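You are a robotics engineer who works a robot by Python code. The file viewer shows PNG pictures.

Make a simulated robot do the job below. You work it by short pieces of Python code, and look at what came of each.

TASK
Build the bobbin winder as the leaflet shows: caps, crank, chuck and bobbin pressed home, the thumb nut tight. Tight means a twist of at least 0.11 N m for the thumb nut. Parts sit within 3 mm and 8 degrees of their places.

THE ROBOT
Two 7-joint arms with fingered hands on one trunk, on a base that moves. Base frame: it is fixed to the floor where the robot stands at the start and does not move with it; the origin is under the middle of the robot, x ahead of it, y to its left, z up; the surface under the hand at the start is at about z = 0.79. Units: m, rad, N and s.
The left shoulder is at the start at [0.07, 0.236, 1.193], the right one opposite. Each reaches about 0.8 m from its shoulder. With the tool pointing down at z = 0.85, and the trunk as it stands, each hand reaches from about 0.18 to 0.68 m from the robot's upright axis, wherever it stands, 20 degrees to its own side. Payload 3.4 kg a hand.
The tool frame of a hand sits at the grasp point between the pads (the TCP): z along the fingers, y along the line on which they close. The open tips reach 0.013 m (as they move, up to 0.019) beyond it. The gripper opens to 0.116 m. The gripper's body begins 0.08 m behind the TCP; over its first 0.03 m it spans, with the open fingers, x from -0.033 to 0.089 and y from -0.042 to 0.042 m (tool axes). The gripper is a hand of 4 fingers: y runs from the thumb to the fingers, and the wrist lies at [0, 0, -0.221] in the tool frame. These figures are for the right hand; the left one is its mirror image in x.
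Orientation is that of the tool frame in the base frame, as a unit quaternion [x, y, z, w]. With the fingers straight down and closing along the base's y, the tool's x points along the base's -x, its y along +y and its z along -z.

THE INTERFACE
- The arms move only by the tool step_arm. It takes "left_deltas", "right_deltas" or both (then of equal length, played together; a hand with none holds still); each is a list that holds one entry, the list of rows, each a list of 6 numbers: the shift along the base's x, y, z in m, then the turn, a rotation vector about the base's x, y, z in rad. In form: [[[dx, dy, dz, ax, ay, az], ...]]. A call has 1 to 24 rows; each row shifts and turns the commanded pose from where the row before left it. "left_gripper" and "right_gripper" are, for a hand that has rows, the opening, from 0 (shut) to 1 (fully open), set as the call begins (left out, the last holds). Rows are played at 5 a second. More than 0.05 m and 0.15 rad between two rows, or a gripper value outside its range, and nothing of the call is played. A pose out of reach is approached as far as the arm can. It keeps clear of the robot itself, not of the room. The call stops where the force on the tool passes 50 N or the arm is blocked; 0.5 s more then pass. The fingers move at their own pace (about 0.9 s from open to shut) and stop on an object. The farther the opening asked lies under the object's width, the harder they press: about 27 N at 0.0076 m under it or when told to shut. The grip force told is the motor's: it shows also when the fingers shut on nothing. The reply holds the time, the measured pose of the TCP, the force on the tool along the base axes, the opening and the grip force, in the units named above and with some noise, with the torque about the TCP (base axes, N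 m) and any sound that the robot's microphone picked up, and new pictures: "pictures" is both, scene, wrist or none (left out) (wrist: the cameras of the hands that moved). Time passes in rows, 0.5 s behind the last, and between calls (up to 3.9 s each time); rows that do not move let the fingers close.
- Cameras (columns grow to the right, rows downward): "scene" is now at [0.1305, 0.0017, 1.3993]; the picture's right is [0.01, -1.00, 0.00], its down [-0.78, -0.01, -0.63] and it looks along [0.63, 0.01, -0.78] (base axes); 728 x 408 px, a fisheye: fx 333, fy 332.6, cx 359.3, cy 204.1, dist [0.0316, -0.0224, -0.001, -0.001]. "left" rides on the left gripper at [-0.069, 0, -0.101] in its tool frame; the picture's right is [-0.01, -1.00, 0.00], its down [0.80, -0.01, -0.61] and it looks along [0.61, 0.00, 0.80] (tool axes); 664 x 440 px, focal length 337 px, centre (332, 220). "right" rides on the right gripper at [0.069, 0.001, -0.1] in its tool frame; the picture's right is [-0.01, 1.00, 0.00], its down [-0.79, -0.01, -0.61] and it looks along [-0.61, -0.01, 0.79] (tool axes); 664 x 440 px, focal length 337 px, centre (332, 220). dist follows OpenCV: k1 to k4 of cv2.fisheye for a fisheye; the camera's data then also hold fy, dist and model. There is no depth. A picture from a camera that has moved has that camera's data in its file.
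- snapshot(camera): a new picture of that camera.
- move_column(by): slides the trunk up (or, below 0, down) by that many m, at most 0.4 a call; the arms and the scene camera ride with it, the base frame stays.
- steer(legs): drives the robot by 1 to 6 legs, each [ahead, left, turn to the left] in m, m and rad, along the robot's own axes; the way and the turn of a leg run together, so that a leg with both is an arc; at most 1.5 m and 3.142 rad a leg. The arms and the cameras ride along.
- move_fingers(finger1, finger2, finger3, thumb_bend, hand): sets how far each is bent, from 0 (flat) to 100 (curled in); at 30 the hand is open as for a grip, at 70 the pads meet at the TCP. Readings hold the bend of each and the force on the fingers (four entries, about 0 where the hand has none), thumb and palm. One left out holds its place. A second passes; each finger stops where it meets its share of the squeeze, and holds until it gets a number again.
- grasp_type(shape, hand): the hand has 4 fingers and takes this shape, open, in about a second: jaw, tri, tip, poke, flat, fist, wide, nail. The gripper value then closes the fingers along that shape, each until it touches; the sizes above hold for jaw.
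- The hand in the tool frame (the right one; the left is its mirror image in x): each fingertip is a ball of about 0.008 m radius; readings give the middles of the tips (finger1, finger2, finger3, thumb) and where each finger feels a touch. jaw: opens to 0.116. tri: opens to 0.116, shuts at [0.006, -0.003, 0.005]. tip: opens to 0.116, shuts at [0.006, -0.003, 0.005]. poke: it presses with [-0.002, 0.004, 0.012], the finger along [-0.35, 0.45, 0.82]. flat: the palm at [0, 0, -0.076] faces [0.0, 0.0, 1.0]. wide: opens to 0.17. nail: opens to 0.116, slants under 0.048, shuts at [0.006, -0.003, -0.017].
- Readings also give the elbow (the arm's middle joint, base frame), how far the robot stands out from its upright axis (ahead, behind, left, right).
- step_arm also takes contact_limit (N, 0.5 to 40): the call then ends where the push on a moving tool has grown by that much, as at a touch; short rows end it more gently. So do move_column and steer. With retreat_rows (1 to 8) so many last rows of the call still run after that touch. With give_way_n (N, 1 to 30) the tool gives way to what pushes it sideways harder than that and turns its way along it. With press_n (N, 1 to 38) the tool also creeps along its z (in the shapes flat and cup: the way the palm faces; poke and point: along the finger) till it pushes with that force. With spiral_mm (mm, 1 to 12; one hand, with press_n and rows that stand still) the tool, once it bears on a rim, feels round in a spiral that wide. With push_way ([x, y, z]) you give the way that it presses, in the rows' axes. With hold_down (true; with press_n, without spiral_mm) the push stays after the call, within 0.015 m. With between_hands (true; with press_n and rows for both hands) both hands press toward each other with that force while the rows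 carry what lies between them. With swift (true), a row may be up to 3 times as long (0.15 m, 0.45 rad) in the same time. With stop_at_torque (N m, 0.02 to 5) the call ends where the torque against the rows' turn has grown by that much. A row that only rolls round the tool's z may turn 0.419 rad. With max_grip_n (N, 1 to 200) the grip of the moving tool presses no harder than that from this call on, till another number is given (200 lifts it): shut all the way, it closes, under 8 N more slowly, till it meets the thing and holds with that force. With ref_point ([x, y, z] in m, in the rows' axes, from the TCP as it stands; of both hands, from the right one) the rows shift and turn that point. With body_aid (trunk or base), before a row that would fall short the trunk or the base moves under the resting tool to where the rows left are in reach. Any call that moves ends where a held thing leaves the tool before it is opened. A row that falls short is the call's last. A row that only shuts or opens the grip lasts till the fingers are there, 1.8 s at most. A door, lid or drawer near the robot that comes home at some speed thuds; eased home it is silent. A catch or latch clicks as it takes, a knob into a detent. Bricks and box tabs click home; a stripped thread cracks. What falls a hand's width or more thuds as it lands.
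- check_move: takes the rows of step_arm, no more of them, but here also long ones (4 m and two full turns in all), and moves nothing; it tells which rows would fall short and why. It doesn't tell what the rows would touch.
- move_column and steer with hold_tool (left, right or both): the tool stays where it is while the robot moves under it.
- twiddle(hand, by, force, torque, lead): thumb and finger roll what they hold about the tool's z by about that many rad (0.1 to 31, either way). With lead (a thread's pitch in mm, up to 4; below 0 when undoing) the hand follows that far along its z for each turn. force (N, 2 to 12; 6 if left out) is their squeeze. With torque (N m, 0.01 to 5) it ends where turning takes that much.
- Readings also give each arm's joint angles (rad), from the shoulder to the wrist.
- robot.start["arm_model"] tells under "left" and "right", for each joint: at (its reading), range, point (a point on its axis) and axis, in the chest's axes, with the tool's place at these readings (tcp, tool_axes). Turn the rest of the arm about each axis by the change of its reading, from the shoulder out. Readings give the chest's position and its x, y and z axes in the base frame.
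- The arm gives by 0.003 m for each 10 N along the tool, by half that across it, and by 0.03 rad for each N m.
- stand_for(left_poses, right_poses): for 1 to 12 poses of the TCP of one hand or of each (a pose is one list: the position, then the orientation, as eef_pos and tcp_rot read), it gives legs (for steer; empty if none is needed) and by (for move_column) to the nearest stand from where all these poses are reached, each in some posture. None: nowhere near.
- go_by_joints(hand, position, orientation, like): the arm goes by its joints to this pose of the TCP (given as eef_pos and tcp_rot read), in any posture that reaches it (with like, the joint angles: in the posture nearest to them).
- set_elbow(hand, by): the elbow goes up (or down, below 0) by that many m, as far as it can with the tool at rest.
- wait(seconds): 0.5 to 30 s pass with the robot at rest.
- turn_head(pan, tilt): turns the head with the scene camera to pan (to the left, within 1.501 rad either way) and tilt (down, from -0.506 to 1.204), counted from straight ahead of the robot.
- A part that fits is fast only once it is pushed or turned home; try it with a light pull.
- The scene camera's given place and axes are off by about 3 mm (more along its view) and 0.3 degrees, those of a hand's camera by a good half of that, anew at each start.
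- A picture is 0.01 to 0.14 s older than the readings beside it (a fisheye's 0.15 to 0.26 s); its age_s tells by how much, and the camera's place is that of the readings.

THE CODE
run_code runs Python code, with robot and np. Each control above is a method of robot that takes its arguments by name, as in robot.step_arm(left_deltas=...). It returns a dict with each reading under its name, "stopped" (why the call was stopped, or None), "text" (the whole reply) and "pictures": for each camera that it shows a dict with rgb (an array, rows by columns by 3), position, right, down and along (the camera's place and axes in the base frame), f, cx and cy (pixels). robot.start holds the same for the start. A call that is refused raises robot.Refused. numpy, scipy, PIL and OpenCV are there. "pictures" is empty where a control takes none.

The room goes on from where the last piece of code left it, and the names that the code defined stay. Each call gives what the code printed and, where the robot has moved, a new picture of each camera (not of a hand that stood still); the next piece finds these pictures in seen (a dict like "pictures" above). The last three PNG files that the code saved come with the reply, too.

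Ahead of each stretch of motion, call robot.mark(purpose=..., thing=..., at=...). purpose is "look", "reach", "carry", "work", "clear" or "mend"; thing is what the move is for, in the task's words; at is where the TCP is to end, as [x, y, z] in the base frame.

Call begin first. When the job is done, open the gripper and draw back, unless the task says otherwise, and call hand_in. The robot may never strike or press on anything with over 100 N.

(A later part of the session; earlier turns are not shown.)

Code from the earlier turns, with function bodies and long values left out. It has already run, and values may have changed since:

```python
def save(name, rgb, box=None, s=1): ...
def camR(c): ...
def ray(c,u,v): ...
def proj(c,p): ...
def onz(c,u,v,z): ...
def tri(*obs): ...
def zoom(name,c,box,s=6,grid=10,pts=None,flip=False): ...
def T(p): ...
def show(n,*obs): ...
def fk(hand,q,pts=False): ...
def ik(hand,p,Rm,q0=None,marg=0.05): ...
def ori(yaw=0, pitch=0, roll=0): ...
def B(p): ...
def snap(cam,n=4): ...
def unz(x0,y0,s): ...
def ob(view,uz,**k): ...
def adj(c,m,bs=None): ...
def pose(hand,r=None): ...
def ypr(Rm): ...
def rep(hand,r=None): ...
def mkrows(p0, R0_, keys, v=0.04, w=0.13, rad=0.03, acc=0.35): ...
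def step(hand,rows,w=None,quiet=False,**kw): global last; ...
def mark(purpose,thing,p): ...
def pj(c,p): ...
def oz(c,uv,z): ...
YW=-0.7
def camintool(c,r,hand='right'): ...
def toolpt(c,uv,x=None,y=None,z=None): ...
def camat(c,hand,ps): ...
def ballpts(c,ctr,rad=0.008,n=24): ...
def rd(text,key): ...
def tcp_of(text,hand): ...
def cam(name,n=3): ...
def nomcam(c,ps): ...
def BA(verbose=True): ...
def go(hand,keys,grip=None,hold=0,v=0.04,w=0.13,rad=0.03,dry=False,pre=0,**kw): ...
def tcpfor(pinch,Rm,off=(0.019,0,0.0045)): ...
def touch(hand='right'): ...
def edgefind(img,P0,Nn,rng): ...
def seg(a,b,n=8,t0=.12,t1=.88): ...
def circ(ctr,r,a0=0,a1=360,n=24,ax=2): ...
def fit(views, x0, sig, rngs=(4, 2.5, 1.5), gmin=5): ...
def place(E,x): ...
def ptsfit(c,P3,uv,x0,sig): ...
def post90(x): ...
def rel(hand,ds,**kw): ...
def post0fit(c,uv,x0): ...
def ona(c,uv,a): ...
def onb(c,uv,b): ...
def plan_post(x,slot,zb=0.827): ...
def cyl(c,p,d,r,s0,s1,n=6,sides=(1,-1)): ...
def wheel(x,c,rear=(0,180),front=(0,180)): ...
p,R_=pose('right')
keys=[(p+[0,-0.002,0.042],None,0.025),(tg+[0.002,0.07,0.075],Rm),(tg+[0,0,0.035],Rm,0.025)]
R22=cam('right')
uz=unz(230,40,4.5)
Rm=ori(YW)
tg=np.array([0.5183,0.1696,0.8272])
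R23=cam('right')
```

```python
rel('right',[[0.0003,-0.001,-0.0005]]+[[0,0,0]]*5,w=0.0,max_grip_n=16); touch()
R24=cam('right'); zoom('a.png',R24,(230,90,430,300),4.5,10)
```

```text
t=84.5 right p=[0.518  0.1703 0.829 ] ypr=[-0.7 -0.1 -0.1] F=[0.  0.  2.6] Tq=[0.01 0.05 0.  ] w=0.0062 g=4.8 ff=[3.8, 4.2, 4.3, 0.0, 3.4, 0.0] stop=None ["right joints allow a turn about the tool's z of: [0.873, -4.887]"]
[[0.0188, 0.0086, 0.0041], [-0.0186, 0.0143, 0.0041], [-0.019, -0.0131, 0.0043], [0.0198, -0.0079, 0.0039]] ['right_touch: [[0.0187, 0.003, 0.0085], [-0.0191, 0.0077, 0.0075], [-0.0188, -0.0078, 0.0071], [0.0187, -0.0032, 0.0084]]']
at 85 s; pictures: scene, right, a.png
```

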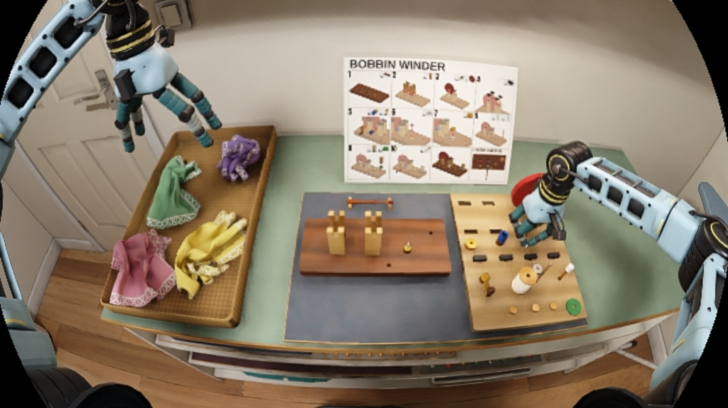

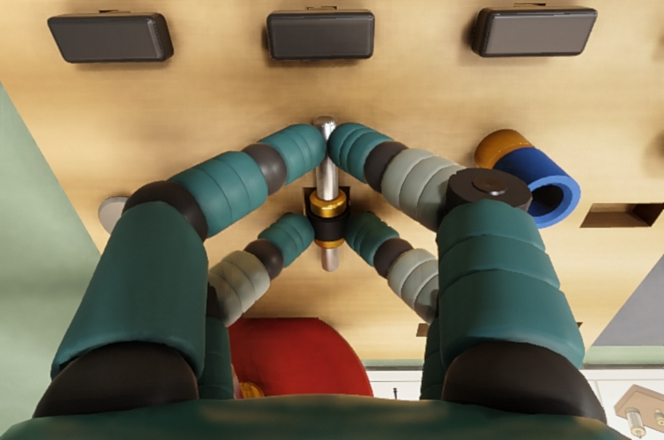

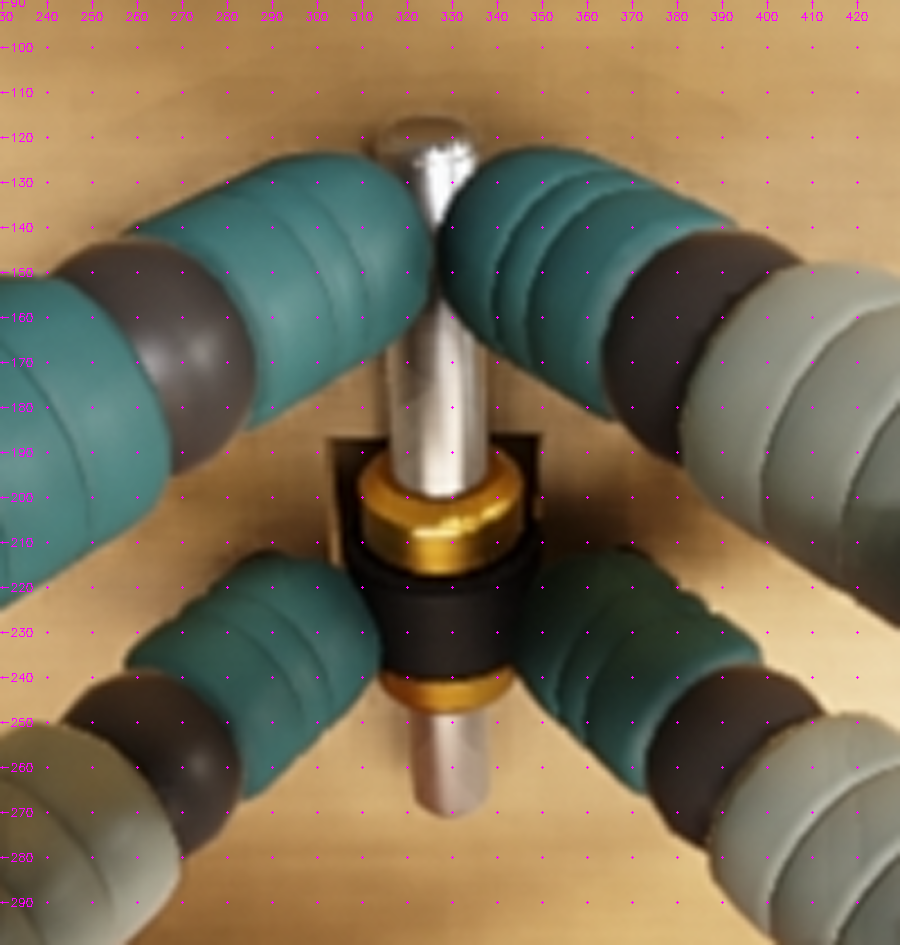

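```python
mark("mend","spindle",[0.518,0.1703,0.8265])
step('right',np.zeros((5,6)),0.024,press_n=4); touch()
step('right',np.zeros((6,6)),0.0,press_n=4,max_grip_n=14); touch()
R24=cam('right'); zoom('a.png',R24,(230,90,430,300),4.5,10)
```

```text
t=86.3 right p=[0.518  0.1708 0.8292] ypr=[-0.7 -0.1 -0.1] F=[ 0.  -0.9  1.5] Tq=[0.01 0.01 0.  ] w=0.0272 g=0.1 ff=[0.4, 0.2, 0.2, 0.1, 0.0, 0.1] stop=None ["right joints allow a turn about the tool's z of: [0.873, -4.887]"]
[[0.0188, 0.02, 0.0044], [-0.0188, 0.0221, 0.004], [-0.0195, -0.0231, 0.0053], [0.0188, -0.02, 0.0048]] ['right_touch: [[0.0176, 0.0205, 0.014], -, [-0.0193, -0.0252, 0.0139], -]']
t=89.1 right p=[0.5174 0.1705 0.8289] ypr=[-0.7 -0.1 -0.1] F=[0.3 0.5 5.2] Tq=[ 0.04  0.02 -0.03] w=0.0058 g=5.3 ff=[4.0, 4.6, 4.6, 0.1, 3.8, 0.1] stop=None ["right joints allow a turn about the tool's z of: [0.873, -4.887]"]
[[0.0195, 0.0069, 0.0036], [-0.0193, 0.0138, 0.0043], [-0.018, -0.0129, 0.0039], [0.0191, -0.0077, 0.0045]] ['right_touch: [[0.0187, 0.0025, 0.0082], [-0.0188, 0.0081, 0.0071], [-0.0192, -0.0078, 0.0069], [0.0189, -0.0027, 0.0081]]']
at 89 s; pictures: scene, a.png
```

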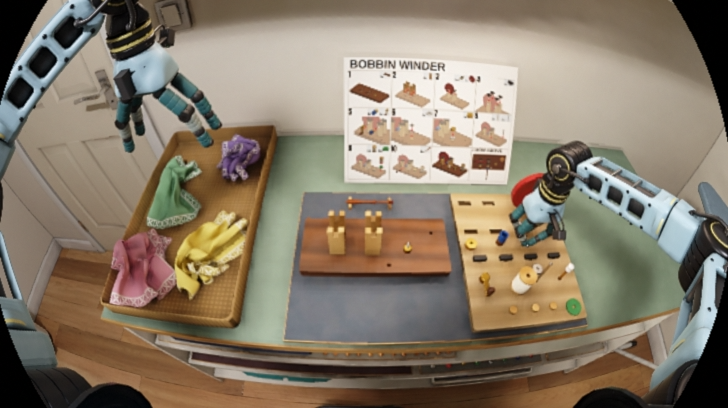

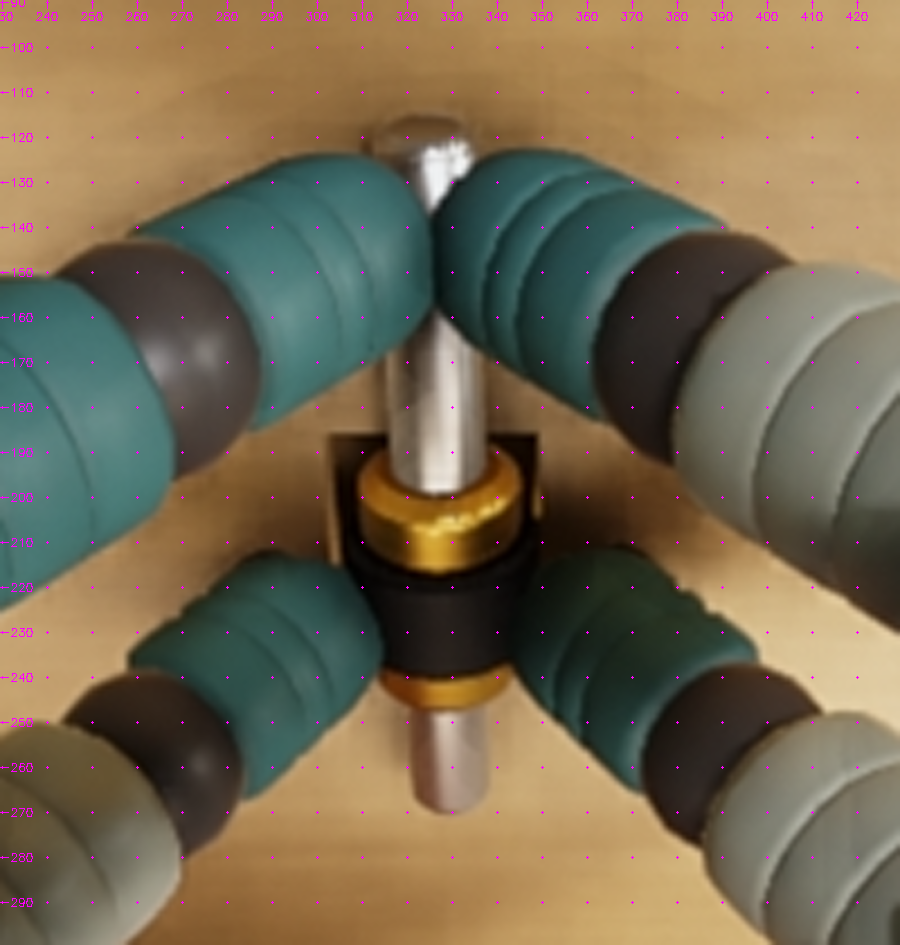

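```python
mark("carry","spindle",[0.49,0.511,0.90])
rel('right',[[0,0,0.002]]*2+[[0,0,0.003]]*3); touch()
R25=cam('right'); zoom('a.png',R25,(230,90,430,300),4.5,10)
```

```text
t=90.4 right p=[0.5178 0.1704 0.8355] ypr=[-0.7  0.  -0.1] F=[ 0.7 -1.   1.9] Tq=[-0.01 -0.04  0.  ] w=0.0029 g=5.0 ff=[0.0, 0.1, 0.0, 0.1, 0.0, 0.1] stop=stopped in row 5 (right hand): the held thing left the tool; the commanded pose is now the measured one ["right joints allow a turn about the tool's z of: [0.873, -4.887]", 'stopped in row 5 (right hand): the held thing left the tool; the commanded pose is now the measured one']
[[0.0194, 0.0027, 0.0033], [-0.0193, 0.0069, 0.0018], [-0.019, -0.0055, 0.0018], [0.0195, -0.0059, 0.0035]] []
at 90 s; pictures: scene, right, a.png
```

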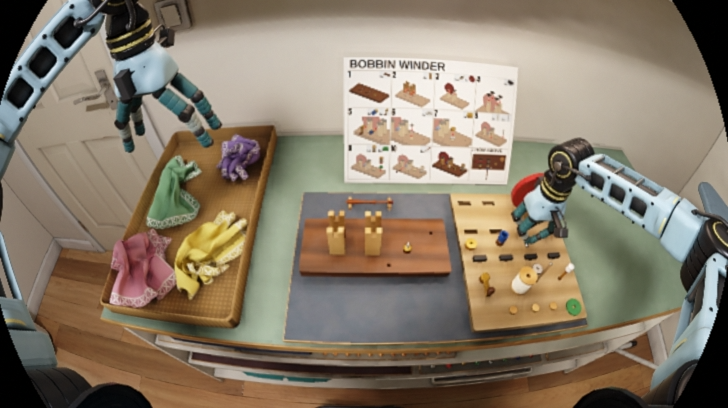

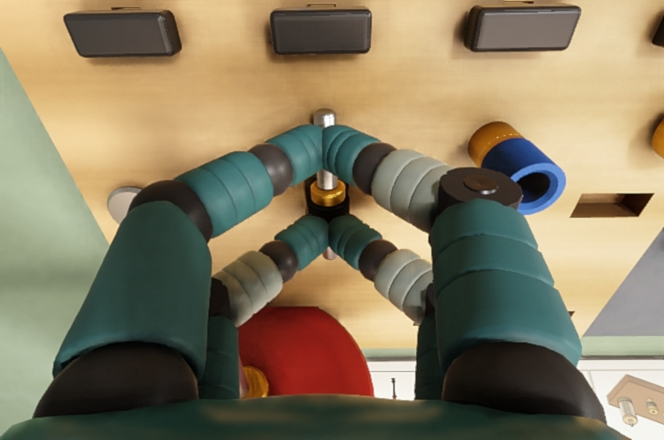

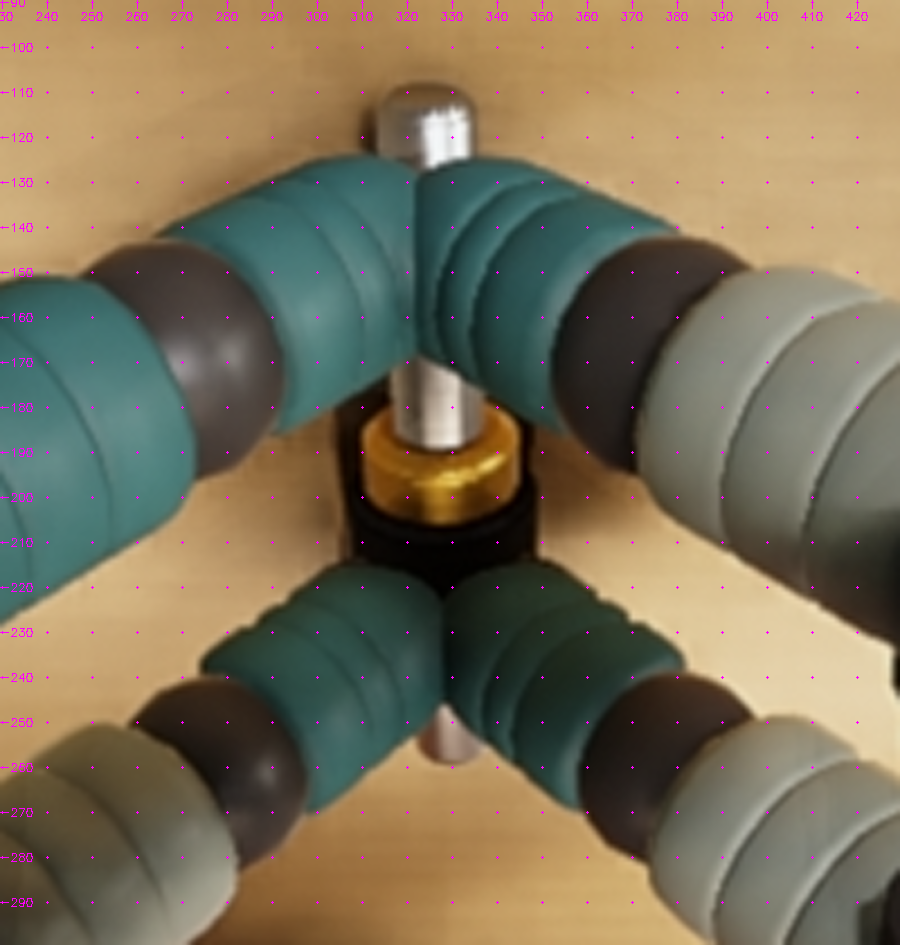

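```python
mark("mend","spindle",[0.518,0.1697,0.872])
go('right',[([0.518,0.1697,0.872],None)],v=0.02)
last=robot.grasp_type(shape='nail',hand='right'); rep('right'); touch()
step('right',np.zeros((1,6)),0.028); touch(); print(last['right_bend'])
R26=cam('right'); S4=cam('scene',6); zoom('a.png',R26,(130,40,530,340),3,20); zoom('b.png',S4,(490,150,600,260),9,0)
```

```text
t=92.0 right p=[0.5183 0.1698 0.8699] ypr=[-0.7 -0.1 -0.1] F=[ 0.3  0.3 -0.6] Tq=[ 0.    0.02 -0.03] w=0.0001 g=14.1 ff=[0.1, 0.0, 0.1, 0.0, 0.0, 0.0] stop=None ["right joints allow a turn about the tool's z of: [0.873, -4.887]"]
t=92.9 right p=[0.5181 0.1701 0.8699] ypr=[-0.7 -0.1 -0.1] F=[0.5 0.4 0.9] Tq=[ 0.01 -0.02 -0.04] w=0.1147 g=0.1 ff=[0.0, 0.0, 0.0, 0.0, 0.0, 0.0] stop=None []
[[0.0184, 0.0634, 0.0063], [-0.0191, 0.0599, 0.007], [-0.0191, -0.062, 0.0059], [0.0188, -0.062, 0.0064]] []
t=94.8 right p=[0.5181 0.1701 0.8699] ypr=[-0.7 -0.1 -0.1] F=[ 0.  -0.1 -0.1] Tq=[-0.   -0.02 -0.02] w=0.0279 g=0.1 ff=[0.0, 0.0, 0.0, 0.1, 0.0, 0.1] stop=None ["right joints allow a turn about the tool's z of: [0.873, -4.887]"]
[[0.019, 0.0218, -0.0176], [-0.0189, 0.0218, -0.0169], [-0.0181, -0.0218, -0.0167], [0.0195, -0.0219, -0.0173]] []
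[64.0, 64.0, 64.0, 48.0]
at 95 s; pictures: scene, right, a.png, b.png
```

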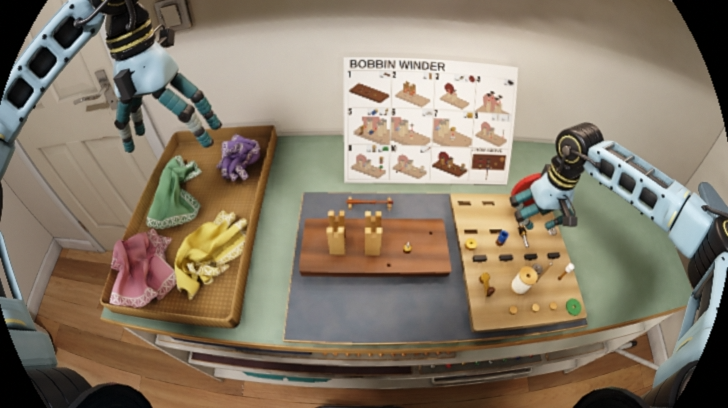

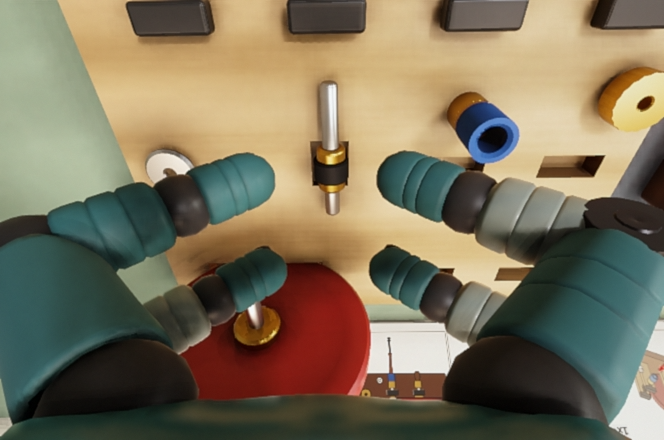

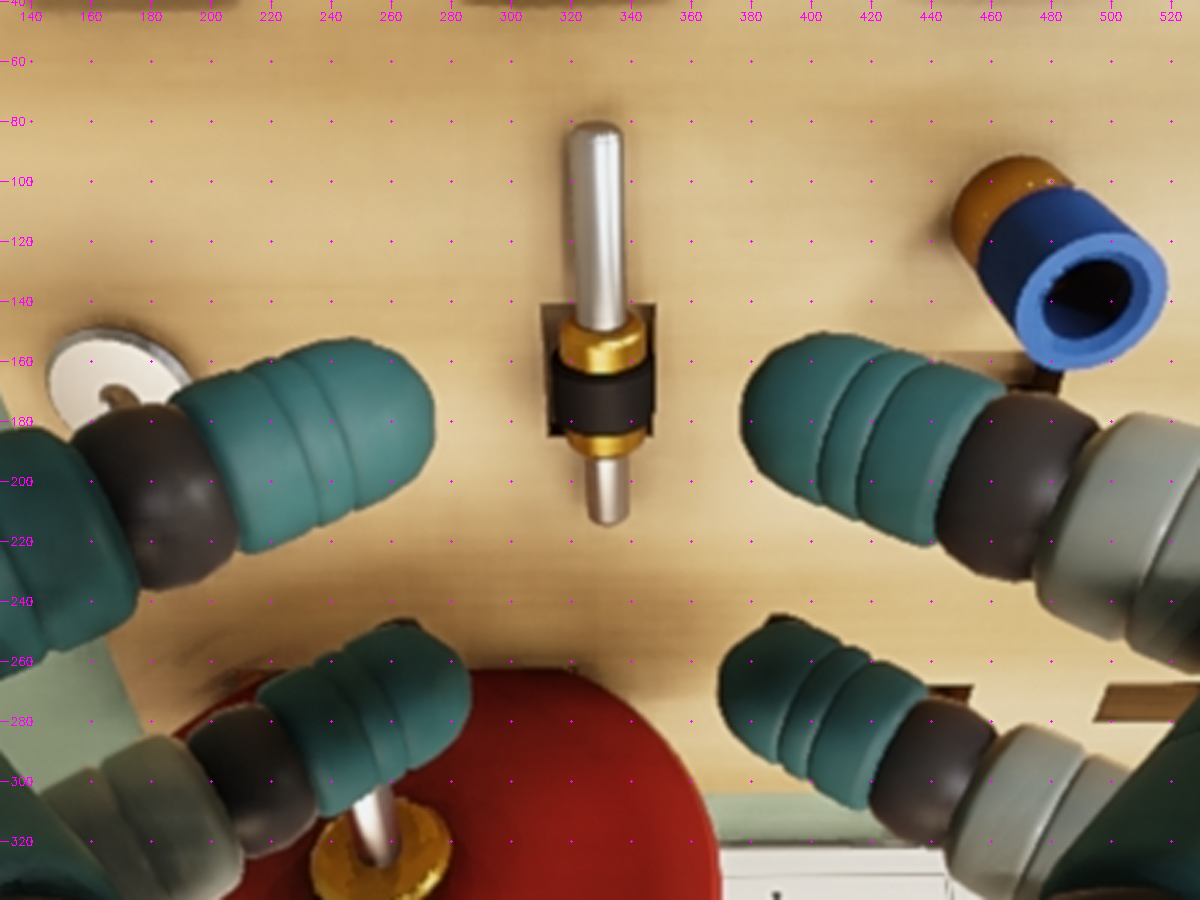

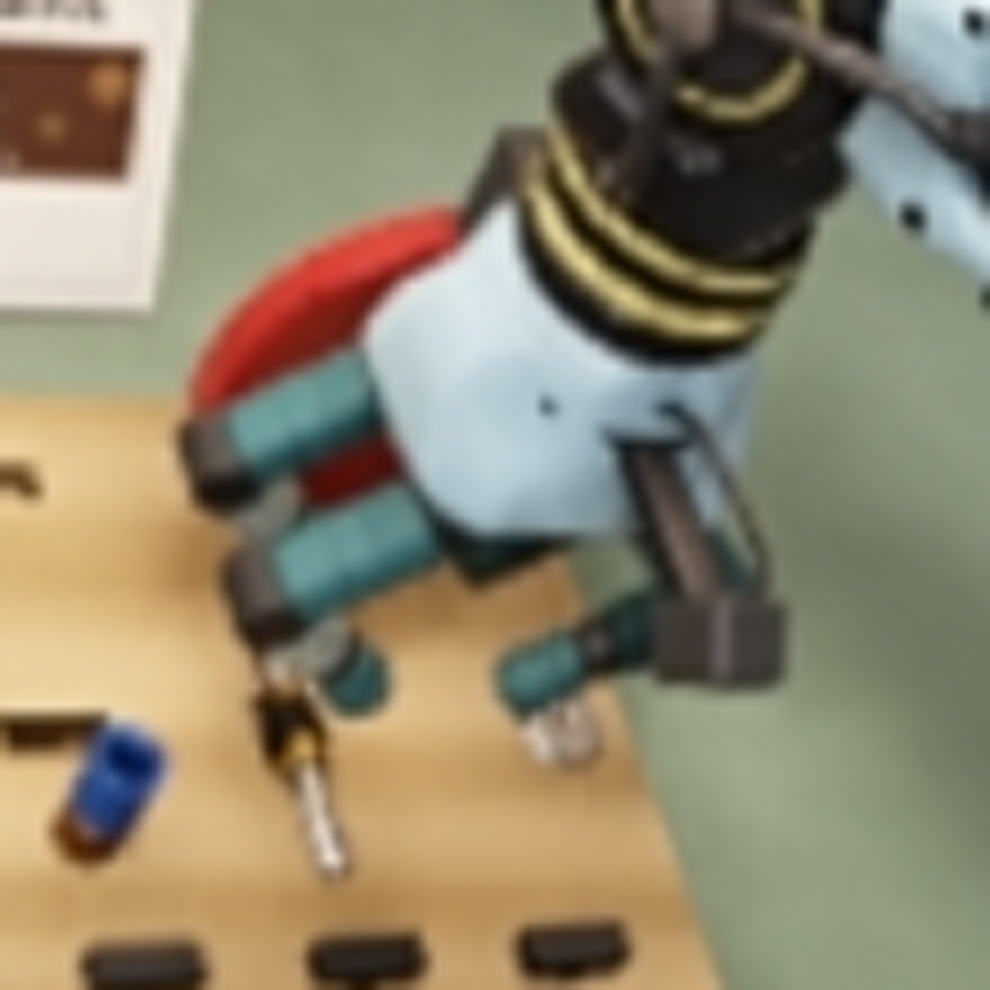

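```python
R26=cam('right',8)
tips=np.array([[.019,.0218,-.017],[-.019,.0218,-.017],[-.019,-.0218,-.017],[.019,-.0218,-.017]])
p,Rm=R26['tcp']
c=dict(R26); c['rgb']=(255*(R26['rgb']/255.)**0.7).astype(np.uint8)
zoom('a.png',c,(355,230,455,320),11,10,pts=ballpts(R26,p+Rm@tips[1],.0078))
c=dict(R22); c['rgb']=(255*(R22['rgb']/255.)**0.7).astype(np.uint8)
zoom('b.png',c,(360,200,460,290),11,10)
for n,uv in dict(tipR=(404,180),dipR=(468,202),midR=(540,222),pipR=(625,228),tipL=(247,182),dipL=(181,205),mcpR=(520,392)).items(): print(n,toolpt(R26,uv,x=0.019))
for n,uv in dict(tip=(392,270),dip=(441,297),mid=(480,315)).items(): print(n,toolpt(R26,uv,x=-0.019))
```

```text
tipR [ 0.019   0.0218 -0.0186]
dipR [ 0.019   0.0359 -0.0297]
midR [ 0.019   0.0497 -0.0381]
pipR [ 0.019   0.0674 -0.0406]
tipL [ 0.019  -0.0217 -0.0187]
dipL [ 0.019  -0.0362 -0.0296]
mcpR [ 0.019   0.0281 -0.0766]
tip [-0.019   0.0224 -0.016 ]
dip [-0.019   0.0365 -0.0282]
mid [-0.019   0.0465 -0.0353]
at 95 s; pictures: a.png, b.png
```

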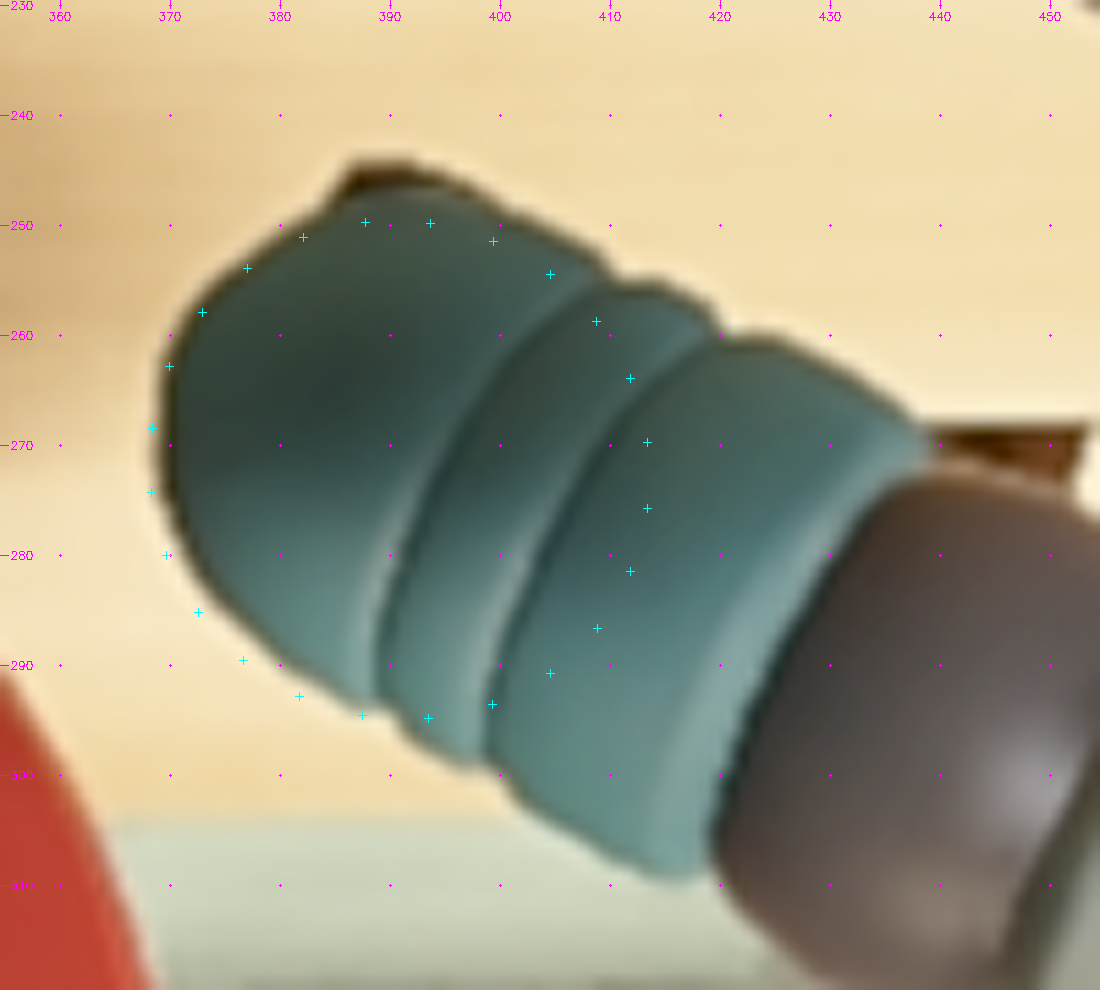

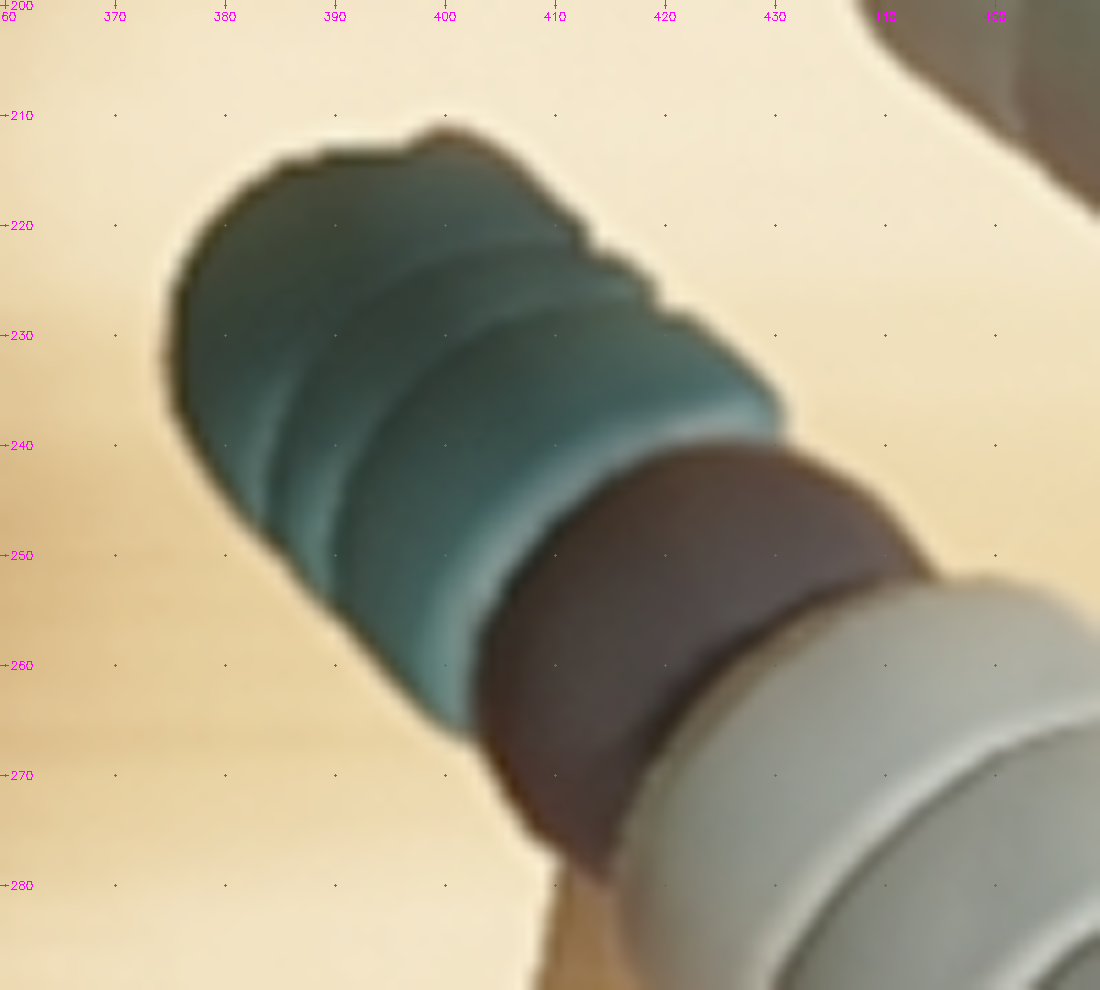

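```python
last=robot.grasp_type(shape='tip',hand='right')
Rm=ori(90+YW,0,3.0); print(Rm)
tg=tcpfor([0.5283,0.1694,0.823],Rm,(0.019,0,0.005)); print(tg)
mark("mend","spindle",tg)
go('right',[([0.517,0.18,0.888],ori(45)),([0.524,tg[1],0.882],Rm),(tg+[0,0,0.028],Rm,0.015)],grip=0.074)
touch()
R27=cam('right'); zoom('a.png',R27,(170,20,490,250),4,10)
```

```text
[[-0.0122 -0.9999  0.    ]
 [-0.9986  0.0122  0.0523]
 [-0.0523  0.0006 -0.9986]]
[0.5285 0.1881 0.829 ]
t=99.4 right p=[0.5288 0.1892 0.8571] ypr=[89.5 -0.3  3.2] F=[ 0.  -0.5  0.2] Tq=[ 0.04 -0.01  0.  ] w=0.0759 g=0.0 ff=[0.1, 0.0, 0.1, 0.0, 0.1, 0.0] stop=None ["right joints allow a turn about the tool's z of: [2.443, -3.316]"]
[[0.0186, 0.045, 0.0051], [-0.0195, 0.0451, 0.0039], [-0.0185, -0.044, 0.0047], [0.0185, -0.0451, 0.0047]] []
at 99 s; pictures: scene, right, a.png
```

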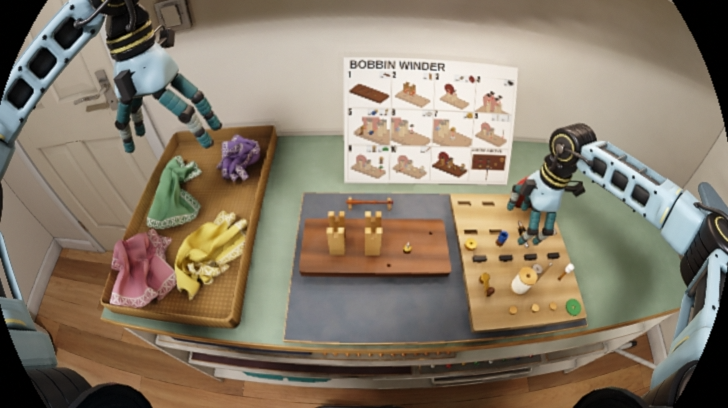

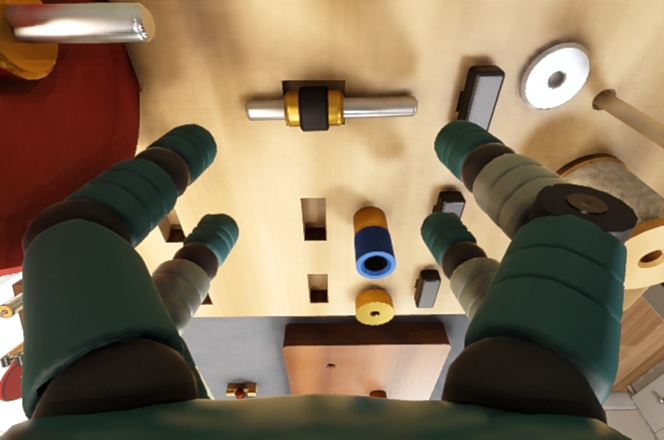

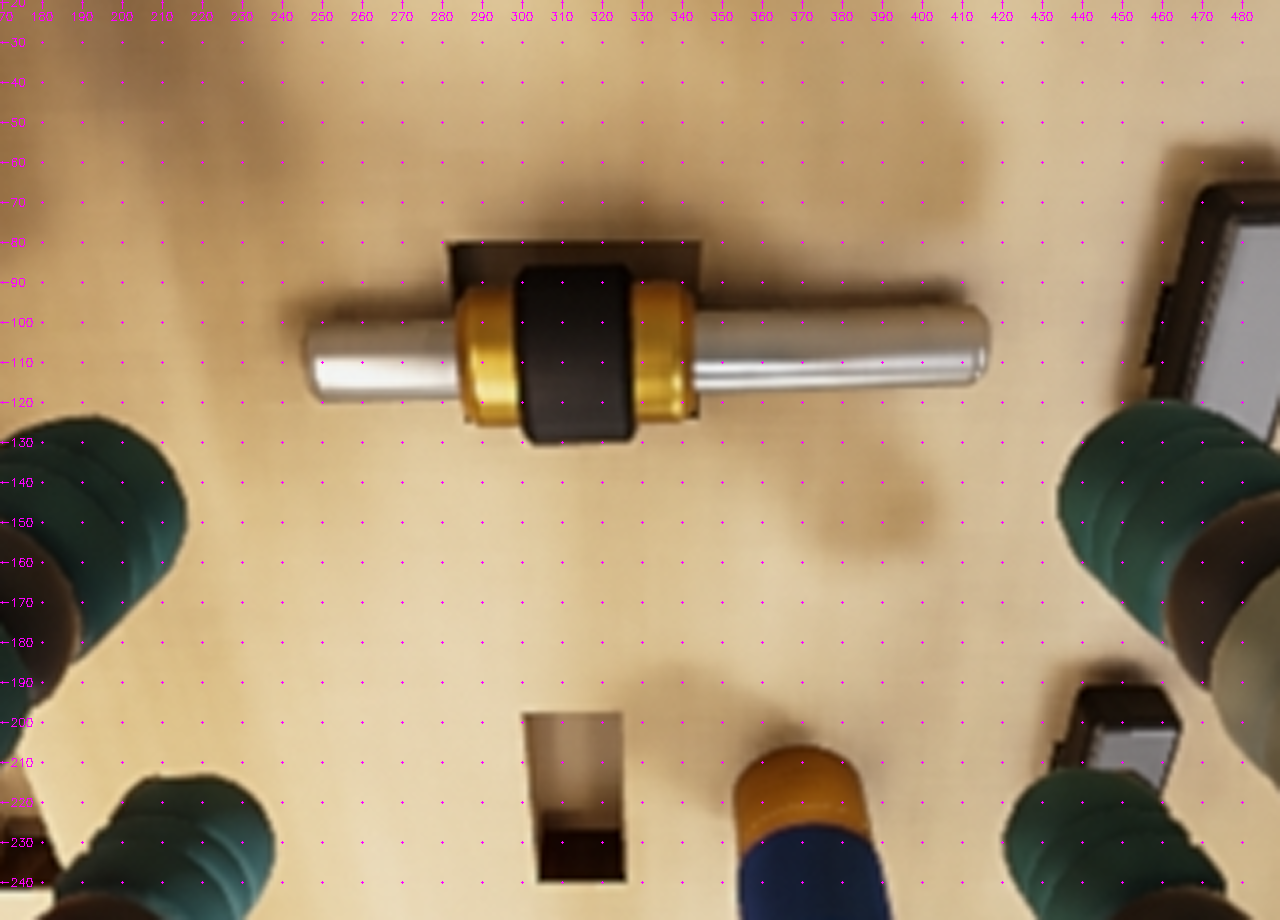

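```python
uz=unz(170,20,4)
for xy in [(446,242),(702,240),(699,418),(465,420)]: print('pocket',oz(R27,uz(*xy),.815))
e0=oz(R27,uz(303,361),.819); e1=oz(R27,uz(991,343),.819); print(e0,e1,(e0+e1)/2,np.linalg.norm(e0-e1))
print('roller',oz(R27,uz(514,355),.819),oz(R27,uz(634,352),.819),'collars',oz(R27,uz(457,357),.819),oz(R27,uz(696,350),.819))
print('cap',[oz(R27,uz(*xy),z) for xy,z in [((1190,200),.818),((1150,390),.818),((1160,290),.815),((1235,225),.823)]])
for n,uv in dict(tip=(459,146),dip=(490,170)).items(): print(n,toolpt(R27,uv,x=0.019))
```

```text
pocket [0.5464 0.161  0.815 ]
pocket [0.521  0.1615 0.815 ]
pocket [0.5213 0.1801 0.815 ]
pocket [0.5466 0.1797 0.815 ]
[0.5617 0.1711 0.819 ] [0.4919 0.171  0.819 ] [0.5268 0.1711 0.819 ] 0.06983240180921593
roller [0.5402 0.171  0.819 ] [0.5281 0.171  0.819 ] collars [0.546  0.1711 0.819 ] [0.5218 0.171  0.819 ]
cap [array([0.4746, 0.1579, 0.818 ]), array([0.4743, 0.1768, 0.818 ]), array([0.4744, 0.1675, 0.815 ]), array([0.4718, 0.1587, 0.823 ])]
tip [0.019  0.0433 0.0025]
dip [ 0.019   0.0473 -0.0136]
at 99 s; pictures: none, as the robot has not moved
```

```python
Rm=ori(90.0,0,3.0); tg=tcpfor([0.5282,0.171,0.8222],Rm,(0.019,0,0.005)); print(tg)
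go('right',[(tg+[0,0,.016],Rm),(tg,Rm,0.005)],v=0.015,contact_limit=3); touch()
R28=cam('right'); zoom('a.png',R28,(170,60,510,250),4,10)
```

```text
[0.5282 0.1897 0.8282]
t=101.1 right p=[0.5288 0.1894 0.8297] ypr=[90.   0.3  3.2] F=[ 1.7  0.7 -0.2] Tq=[-0.01  0.02 -0.02] w=0.0759 g=0.0 ff=[0.4, 0.0, 0.0, 0.1, 0.1, 0.0] stop=None ["right joints allow a turn about the tool's z of: [2.443, -3.316]"]
[[0.0186, 0.045, 0.0051], [-0.0195, 0.0451, 0.0039], [-0.0185, -0.044, 0.0047], [0.0185, -0.0451, 0.0047]] []
at 101 s; pictures: scene, right, a.png
```

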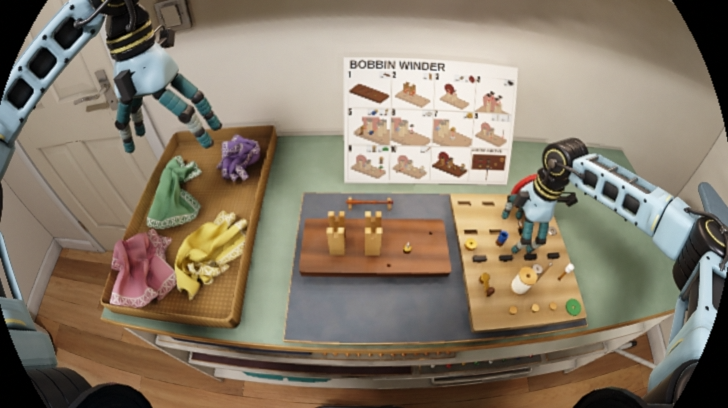

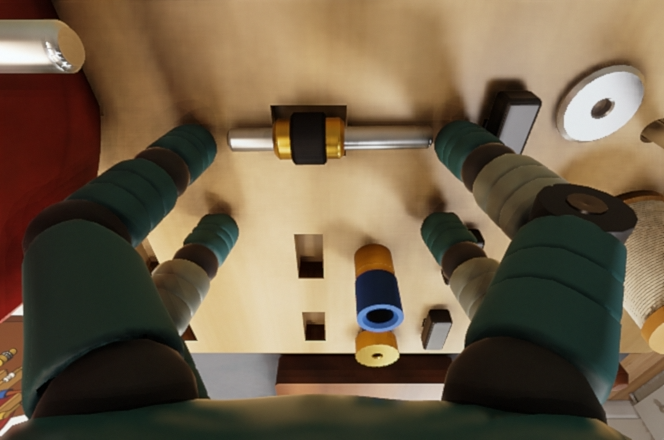

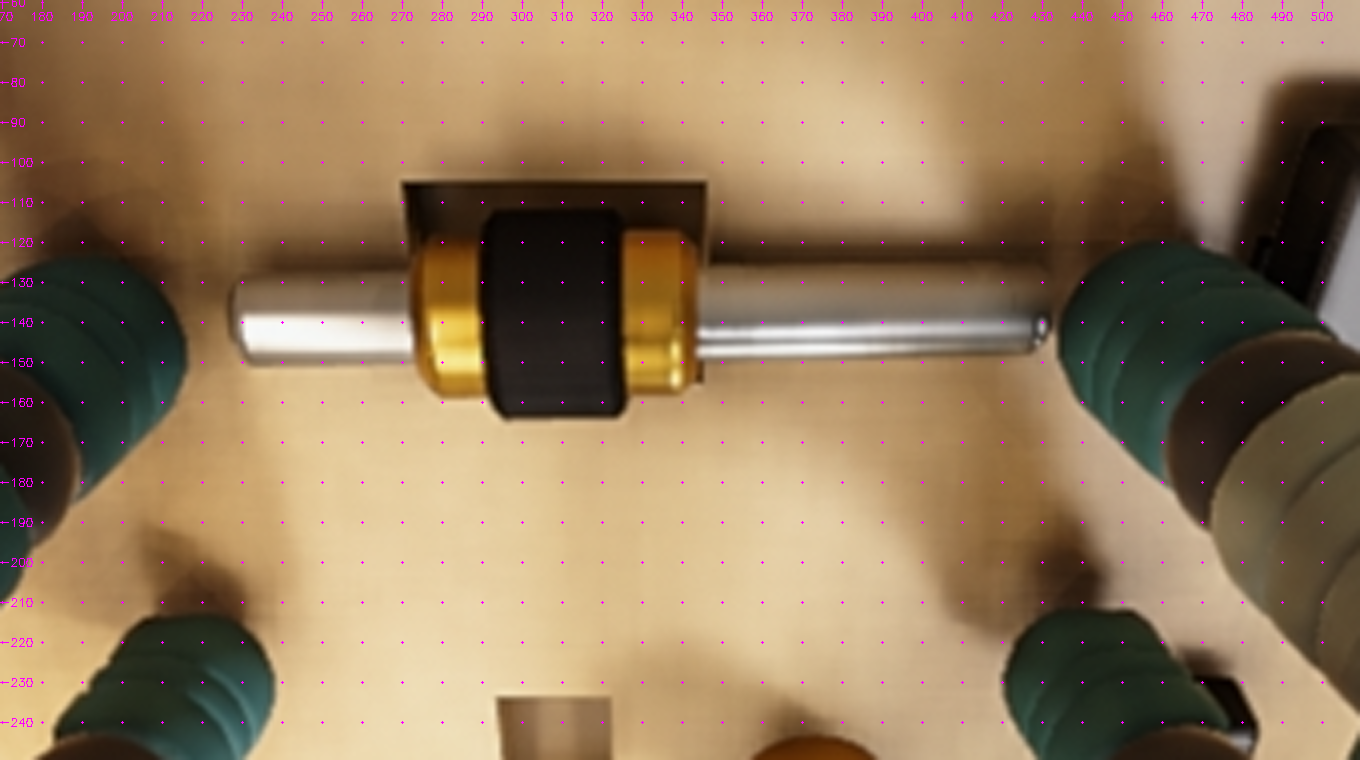

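```python
rel('right',[[-0.001,0,0]]+[[0,0,0]]*4,press_n=8); touch()
R29=cam('right'); uz=unz(170,60,4); zoom('a.png',R29,(170,60,510,250),4,10)
```

```text
t=102.3 right p=[0.528  0.1893 0.8278] ypr=[90.   0.1  2.8] F=[1.5 0.1 7. ] Tq=[-0.15  0.27  0.04] w=0.0721 g=0.1 ff=[6.3, 0.0, 0.1, 0.0, 0.6, 0.0] stop=None ["right joints allow a turn about the tool's z of: [2.443, -3.316]"]
[[0.019, 0.0451, 0.0048], [-0.0195, 0.0451, 0.0039], [-0.0185, -0.044, 0.0047], [0.0191, -0.0452, 0.0038]] ['right_touch: [[0.0231, 0.0494, 0.0127], -, -, [0.0232, -0.0487, 0.0119]]']
at 102 s; pictures: scene, right, a.png
```

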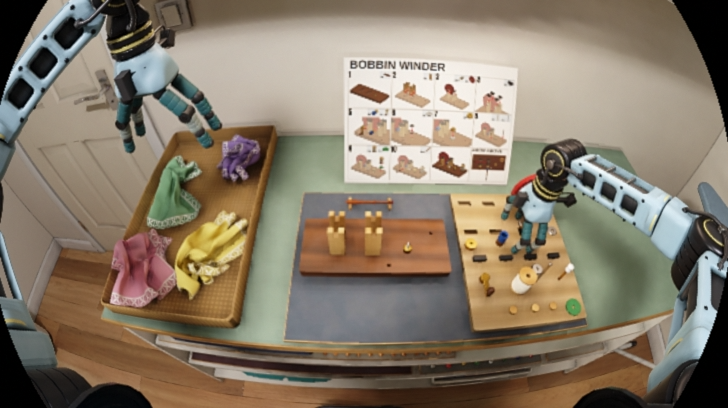

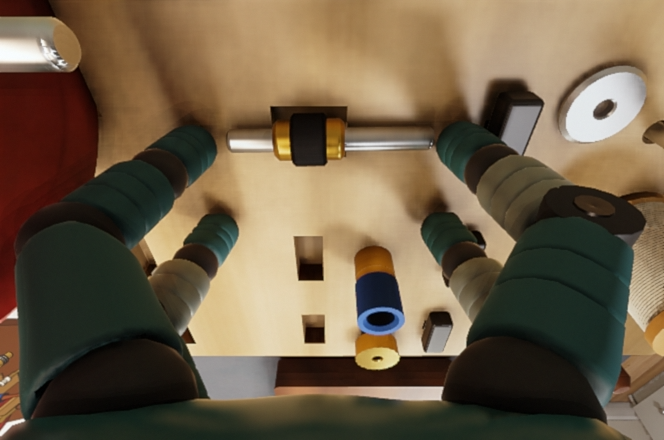

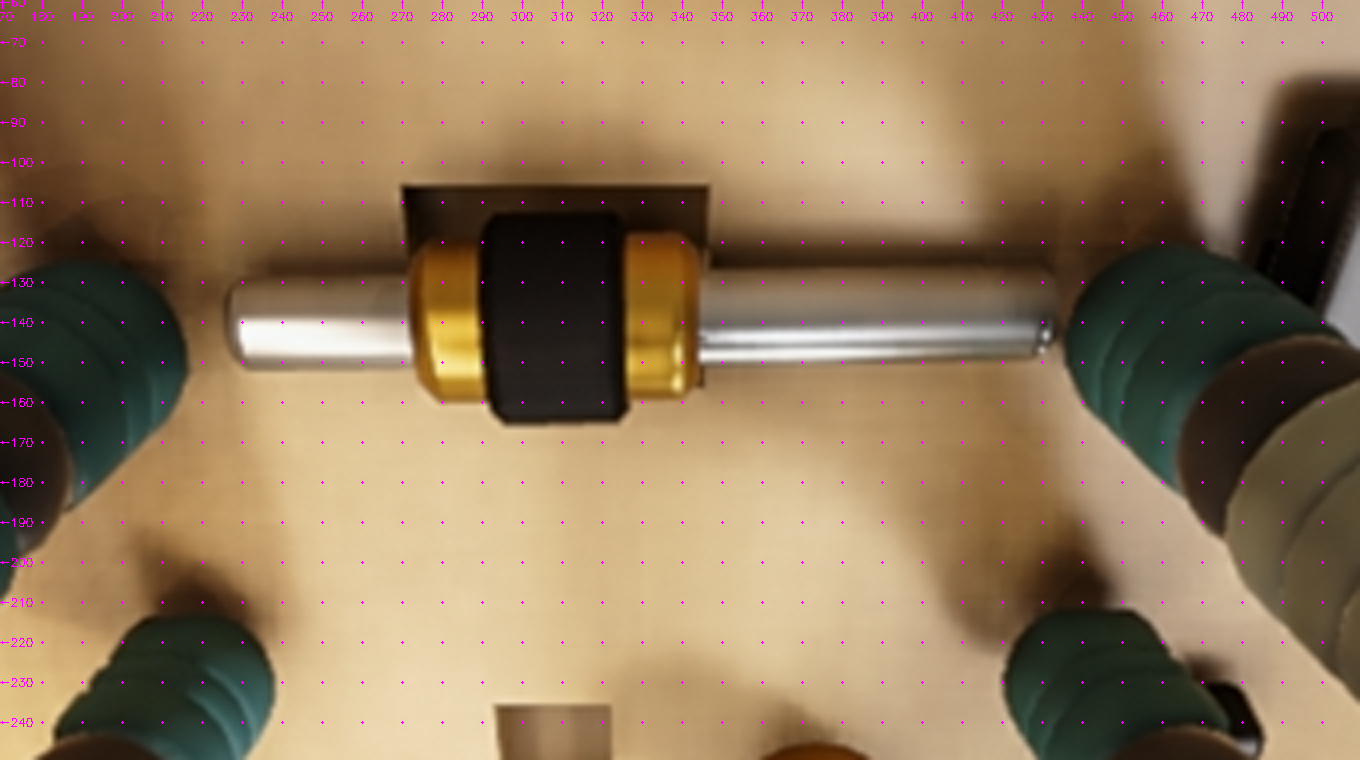

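```python
step('right',np.zeros((8,6)),0.0,press_n=5,max_grip_n=10); touch()
R30=cam('right'); zoom('a.png',R30,(170,60,510,250),4,10)
```

```text
t=104.5 right p=[0.5276 0.1895 0.8278] ypr=[90.   0.3  2.7] F=[ 0.7 -0.4  6.3] Tq=[-0.17  0.08 -0.01] w=0.049 g=0.1 ff=[5.2, 0.0, 0.0, 0.0, 3.0, 0.0] stop=None ["right joints allow a turn about the tool's z of: [2.443, -3.316]"]
[[0.0187, 0.0425, 0.0034], [-0.0195, 0.0171, 0.004], [-0.0187, -0.0169, 0.0047], [0.0189, -0.0397, 0.0038]] ['right_touch: [[0.0222, 0.0451, 0.0109], -, -, [0.0222, -0.041, 0.0113]]']
at 105 s; pictures: scene, right, a.png
```

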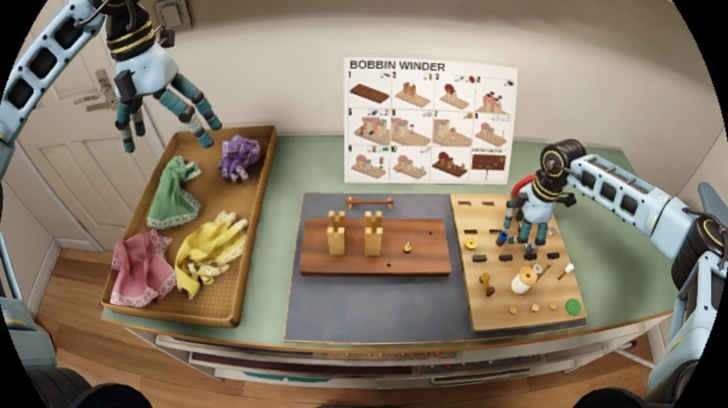

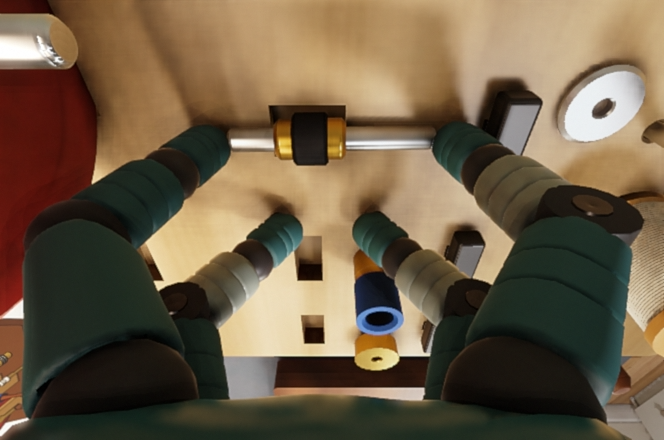

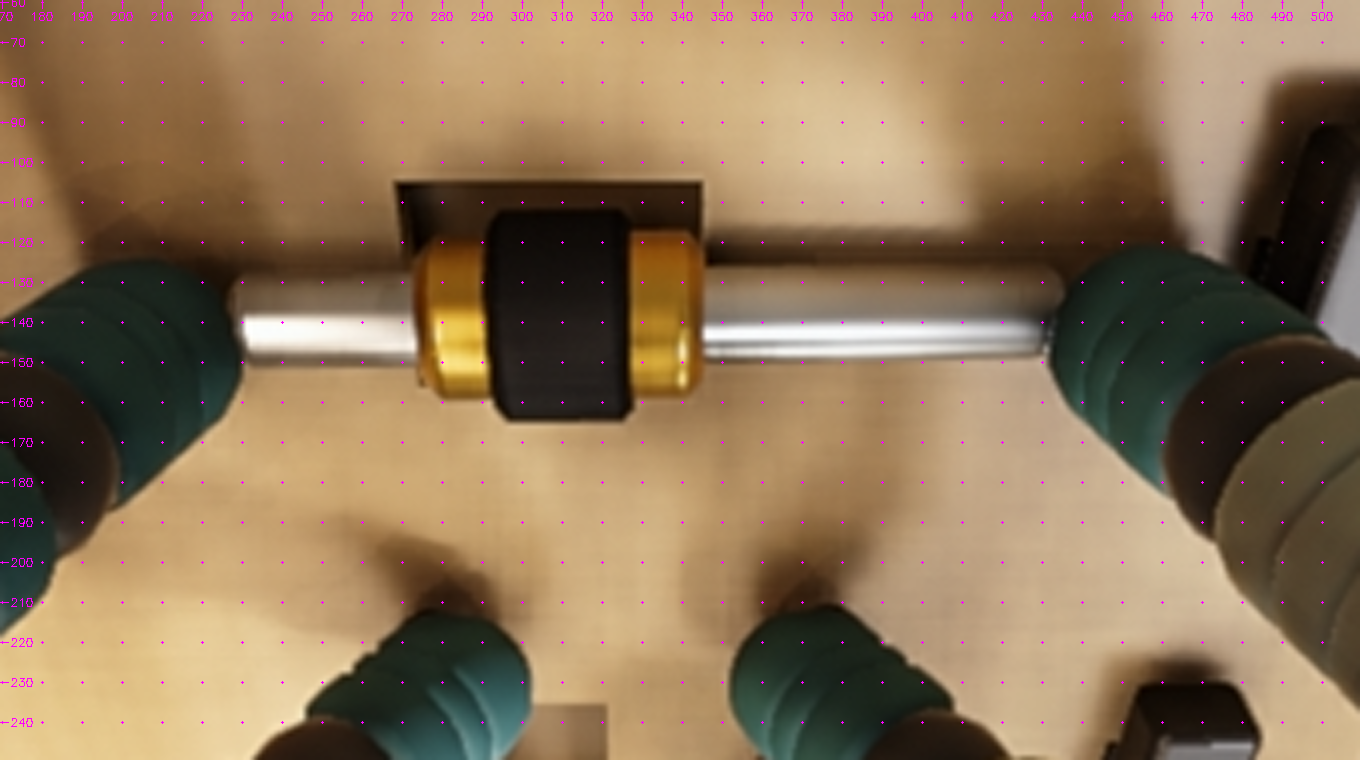

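```python
step('right',np.zeros((4,6)),0.0,press_n=4); touch()
R30=cam('right'); zoom('a.png',R30,(170,60,510,250),4,10)
```

```text
t=105.9 right p=[0.5281 0.1907 0.8291] ypr=[90.   0.3  2.7] F=[ 0.2 -0.5  5. ] Tq=[-0.09  0.07  0.02] w=0.0404 g=7.1 ff=[10.5, 0.1, 0.0, 0.0, 9.9, 0.0] stop=None ["right joints allow a turn about the tool's z of: [2.443, -3.316]"]
[[0.0188, 0.0421, 0.0036], [-0.0182, 0.0046, 0.0035], [-0.0189, -0.0067, 0.0037], [0.0194, -0.0377, 0.0042]] ['right_touch: [[0.0192, 0.0378, 0.0066], -, -, [0.0184, -0.0322, 0.0057]]']
at 106 s; pictures: scene, right, a.png
```

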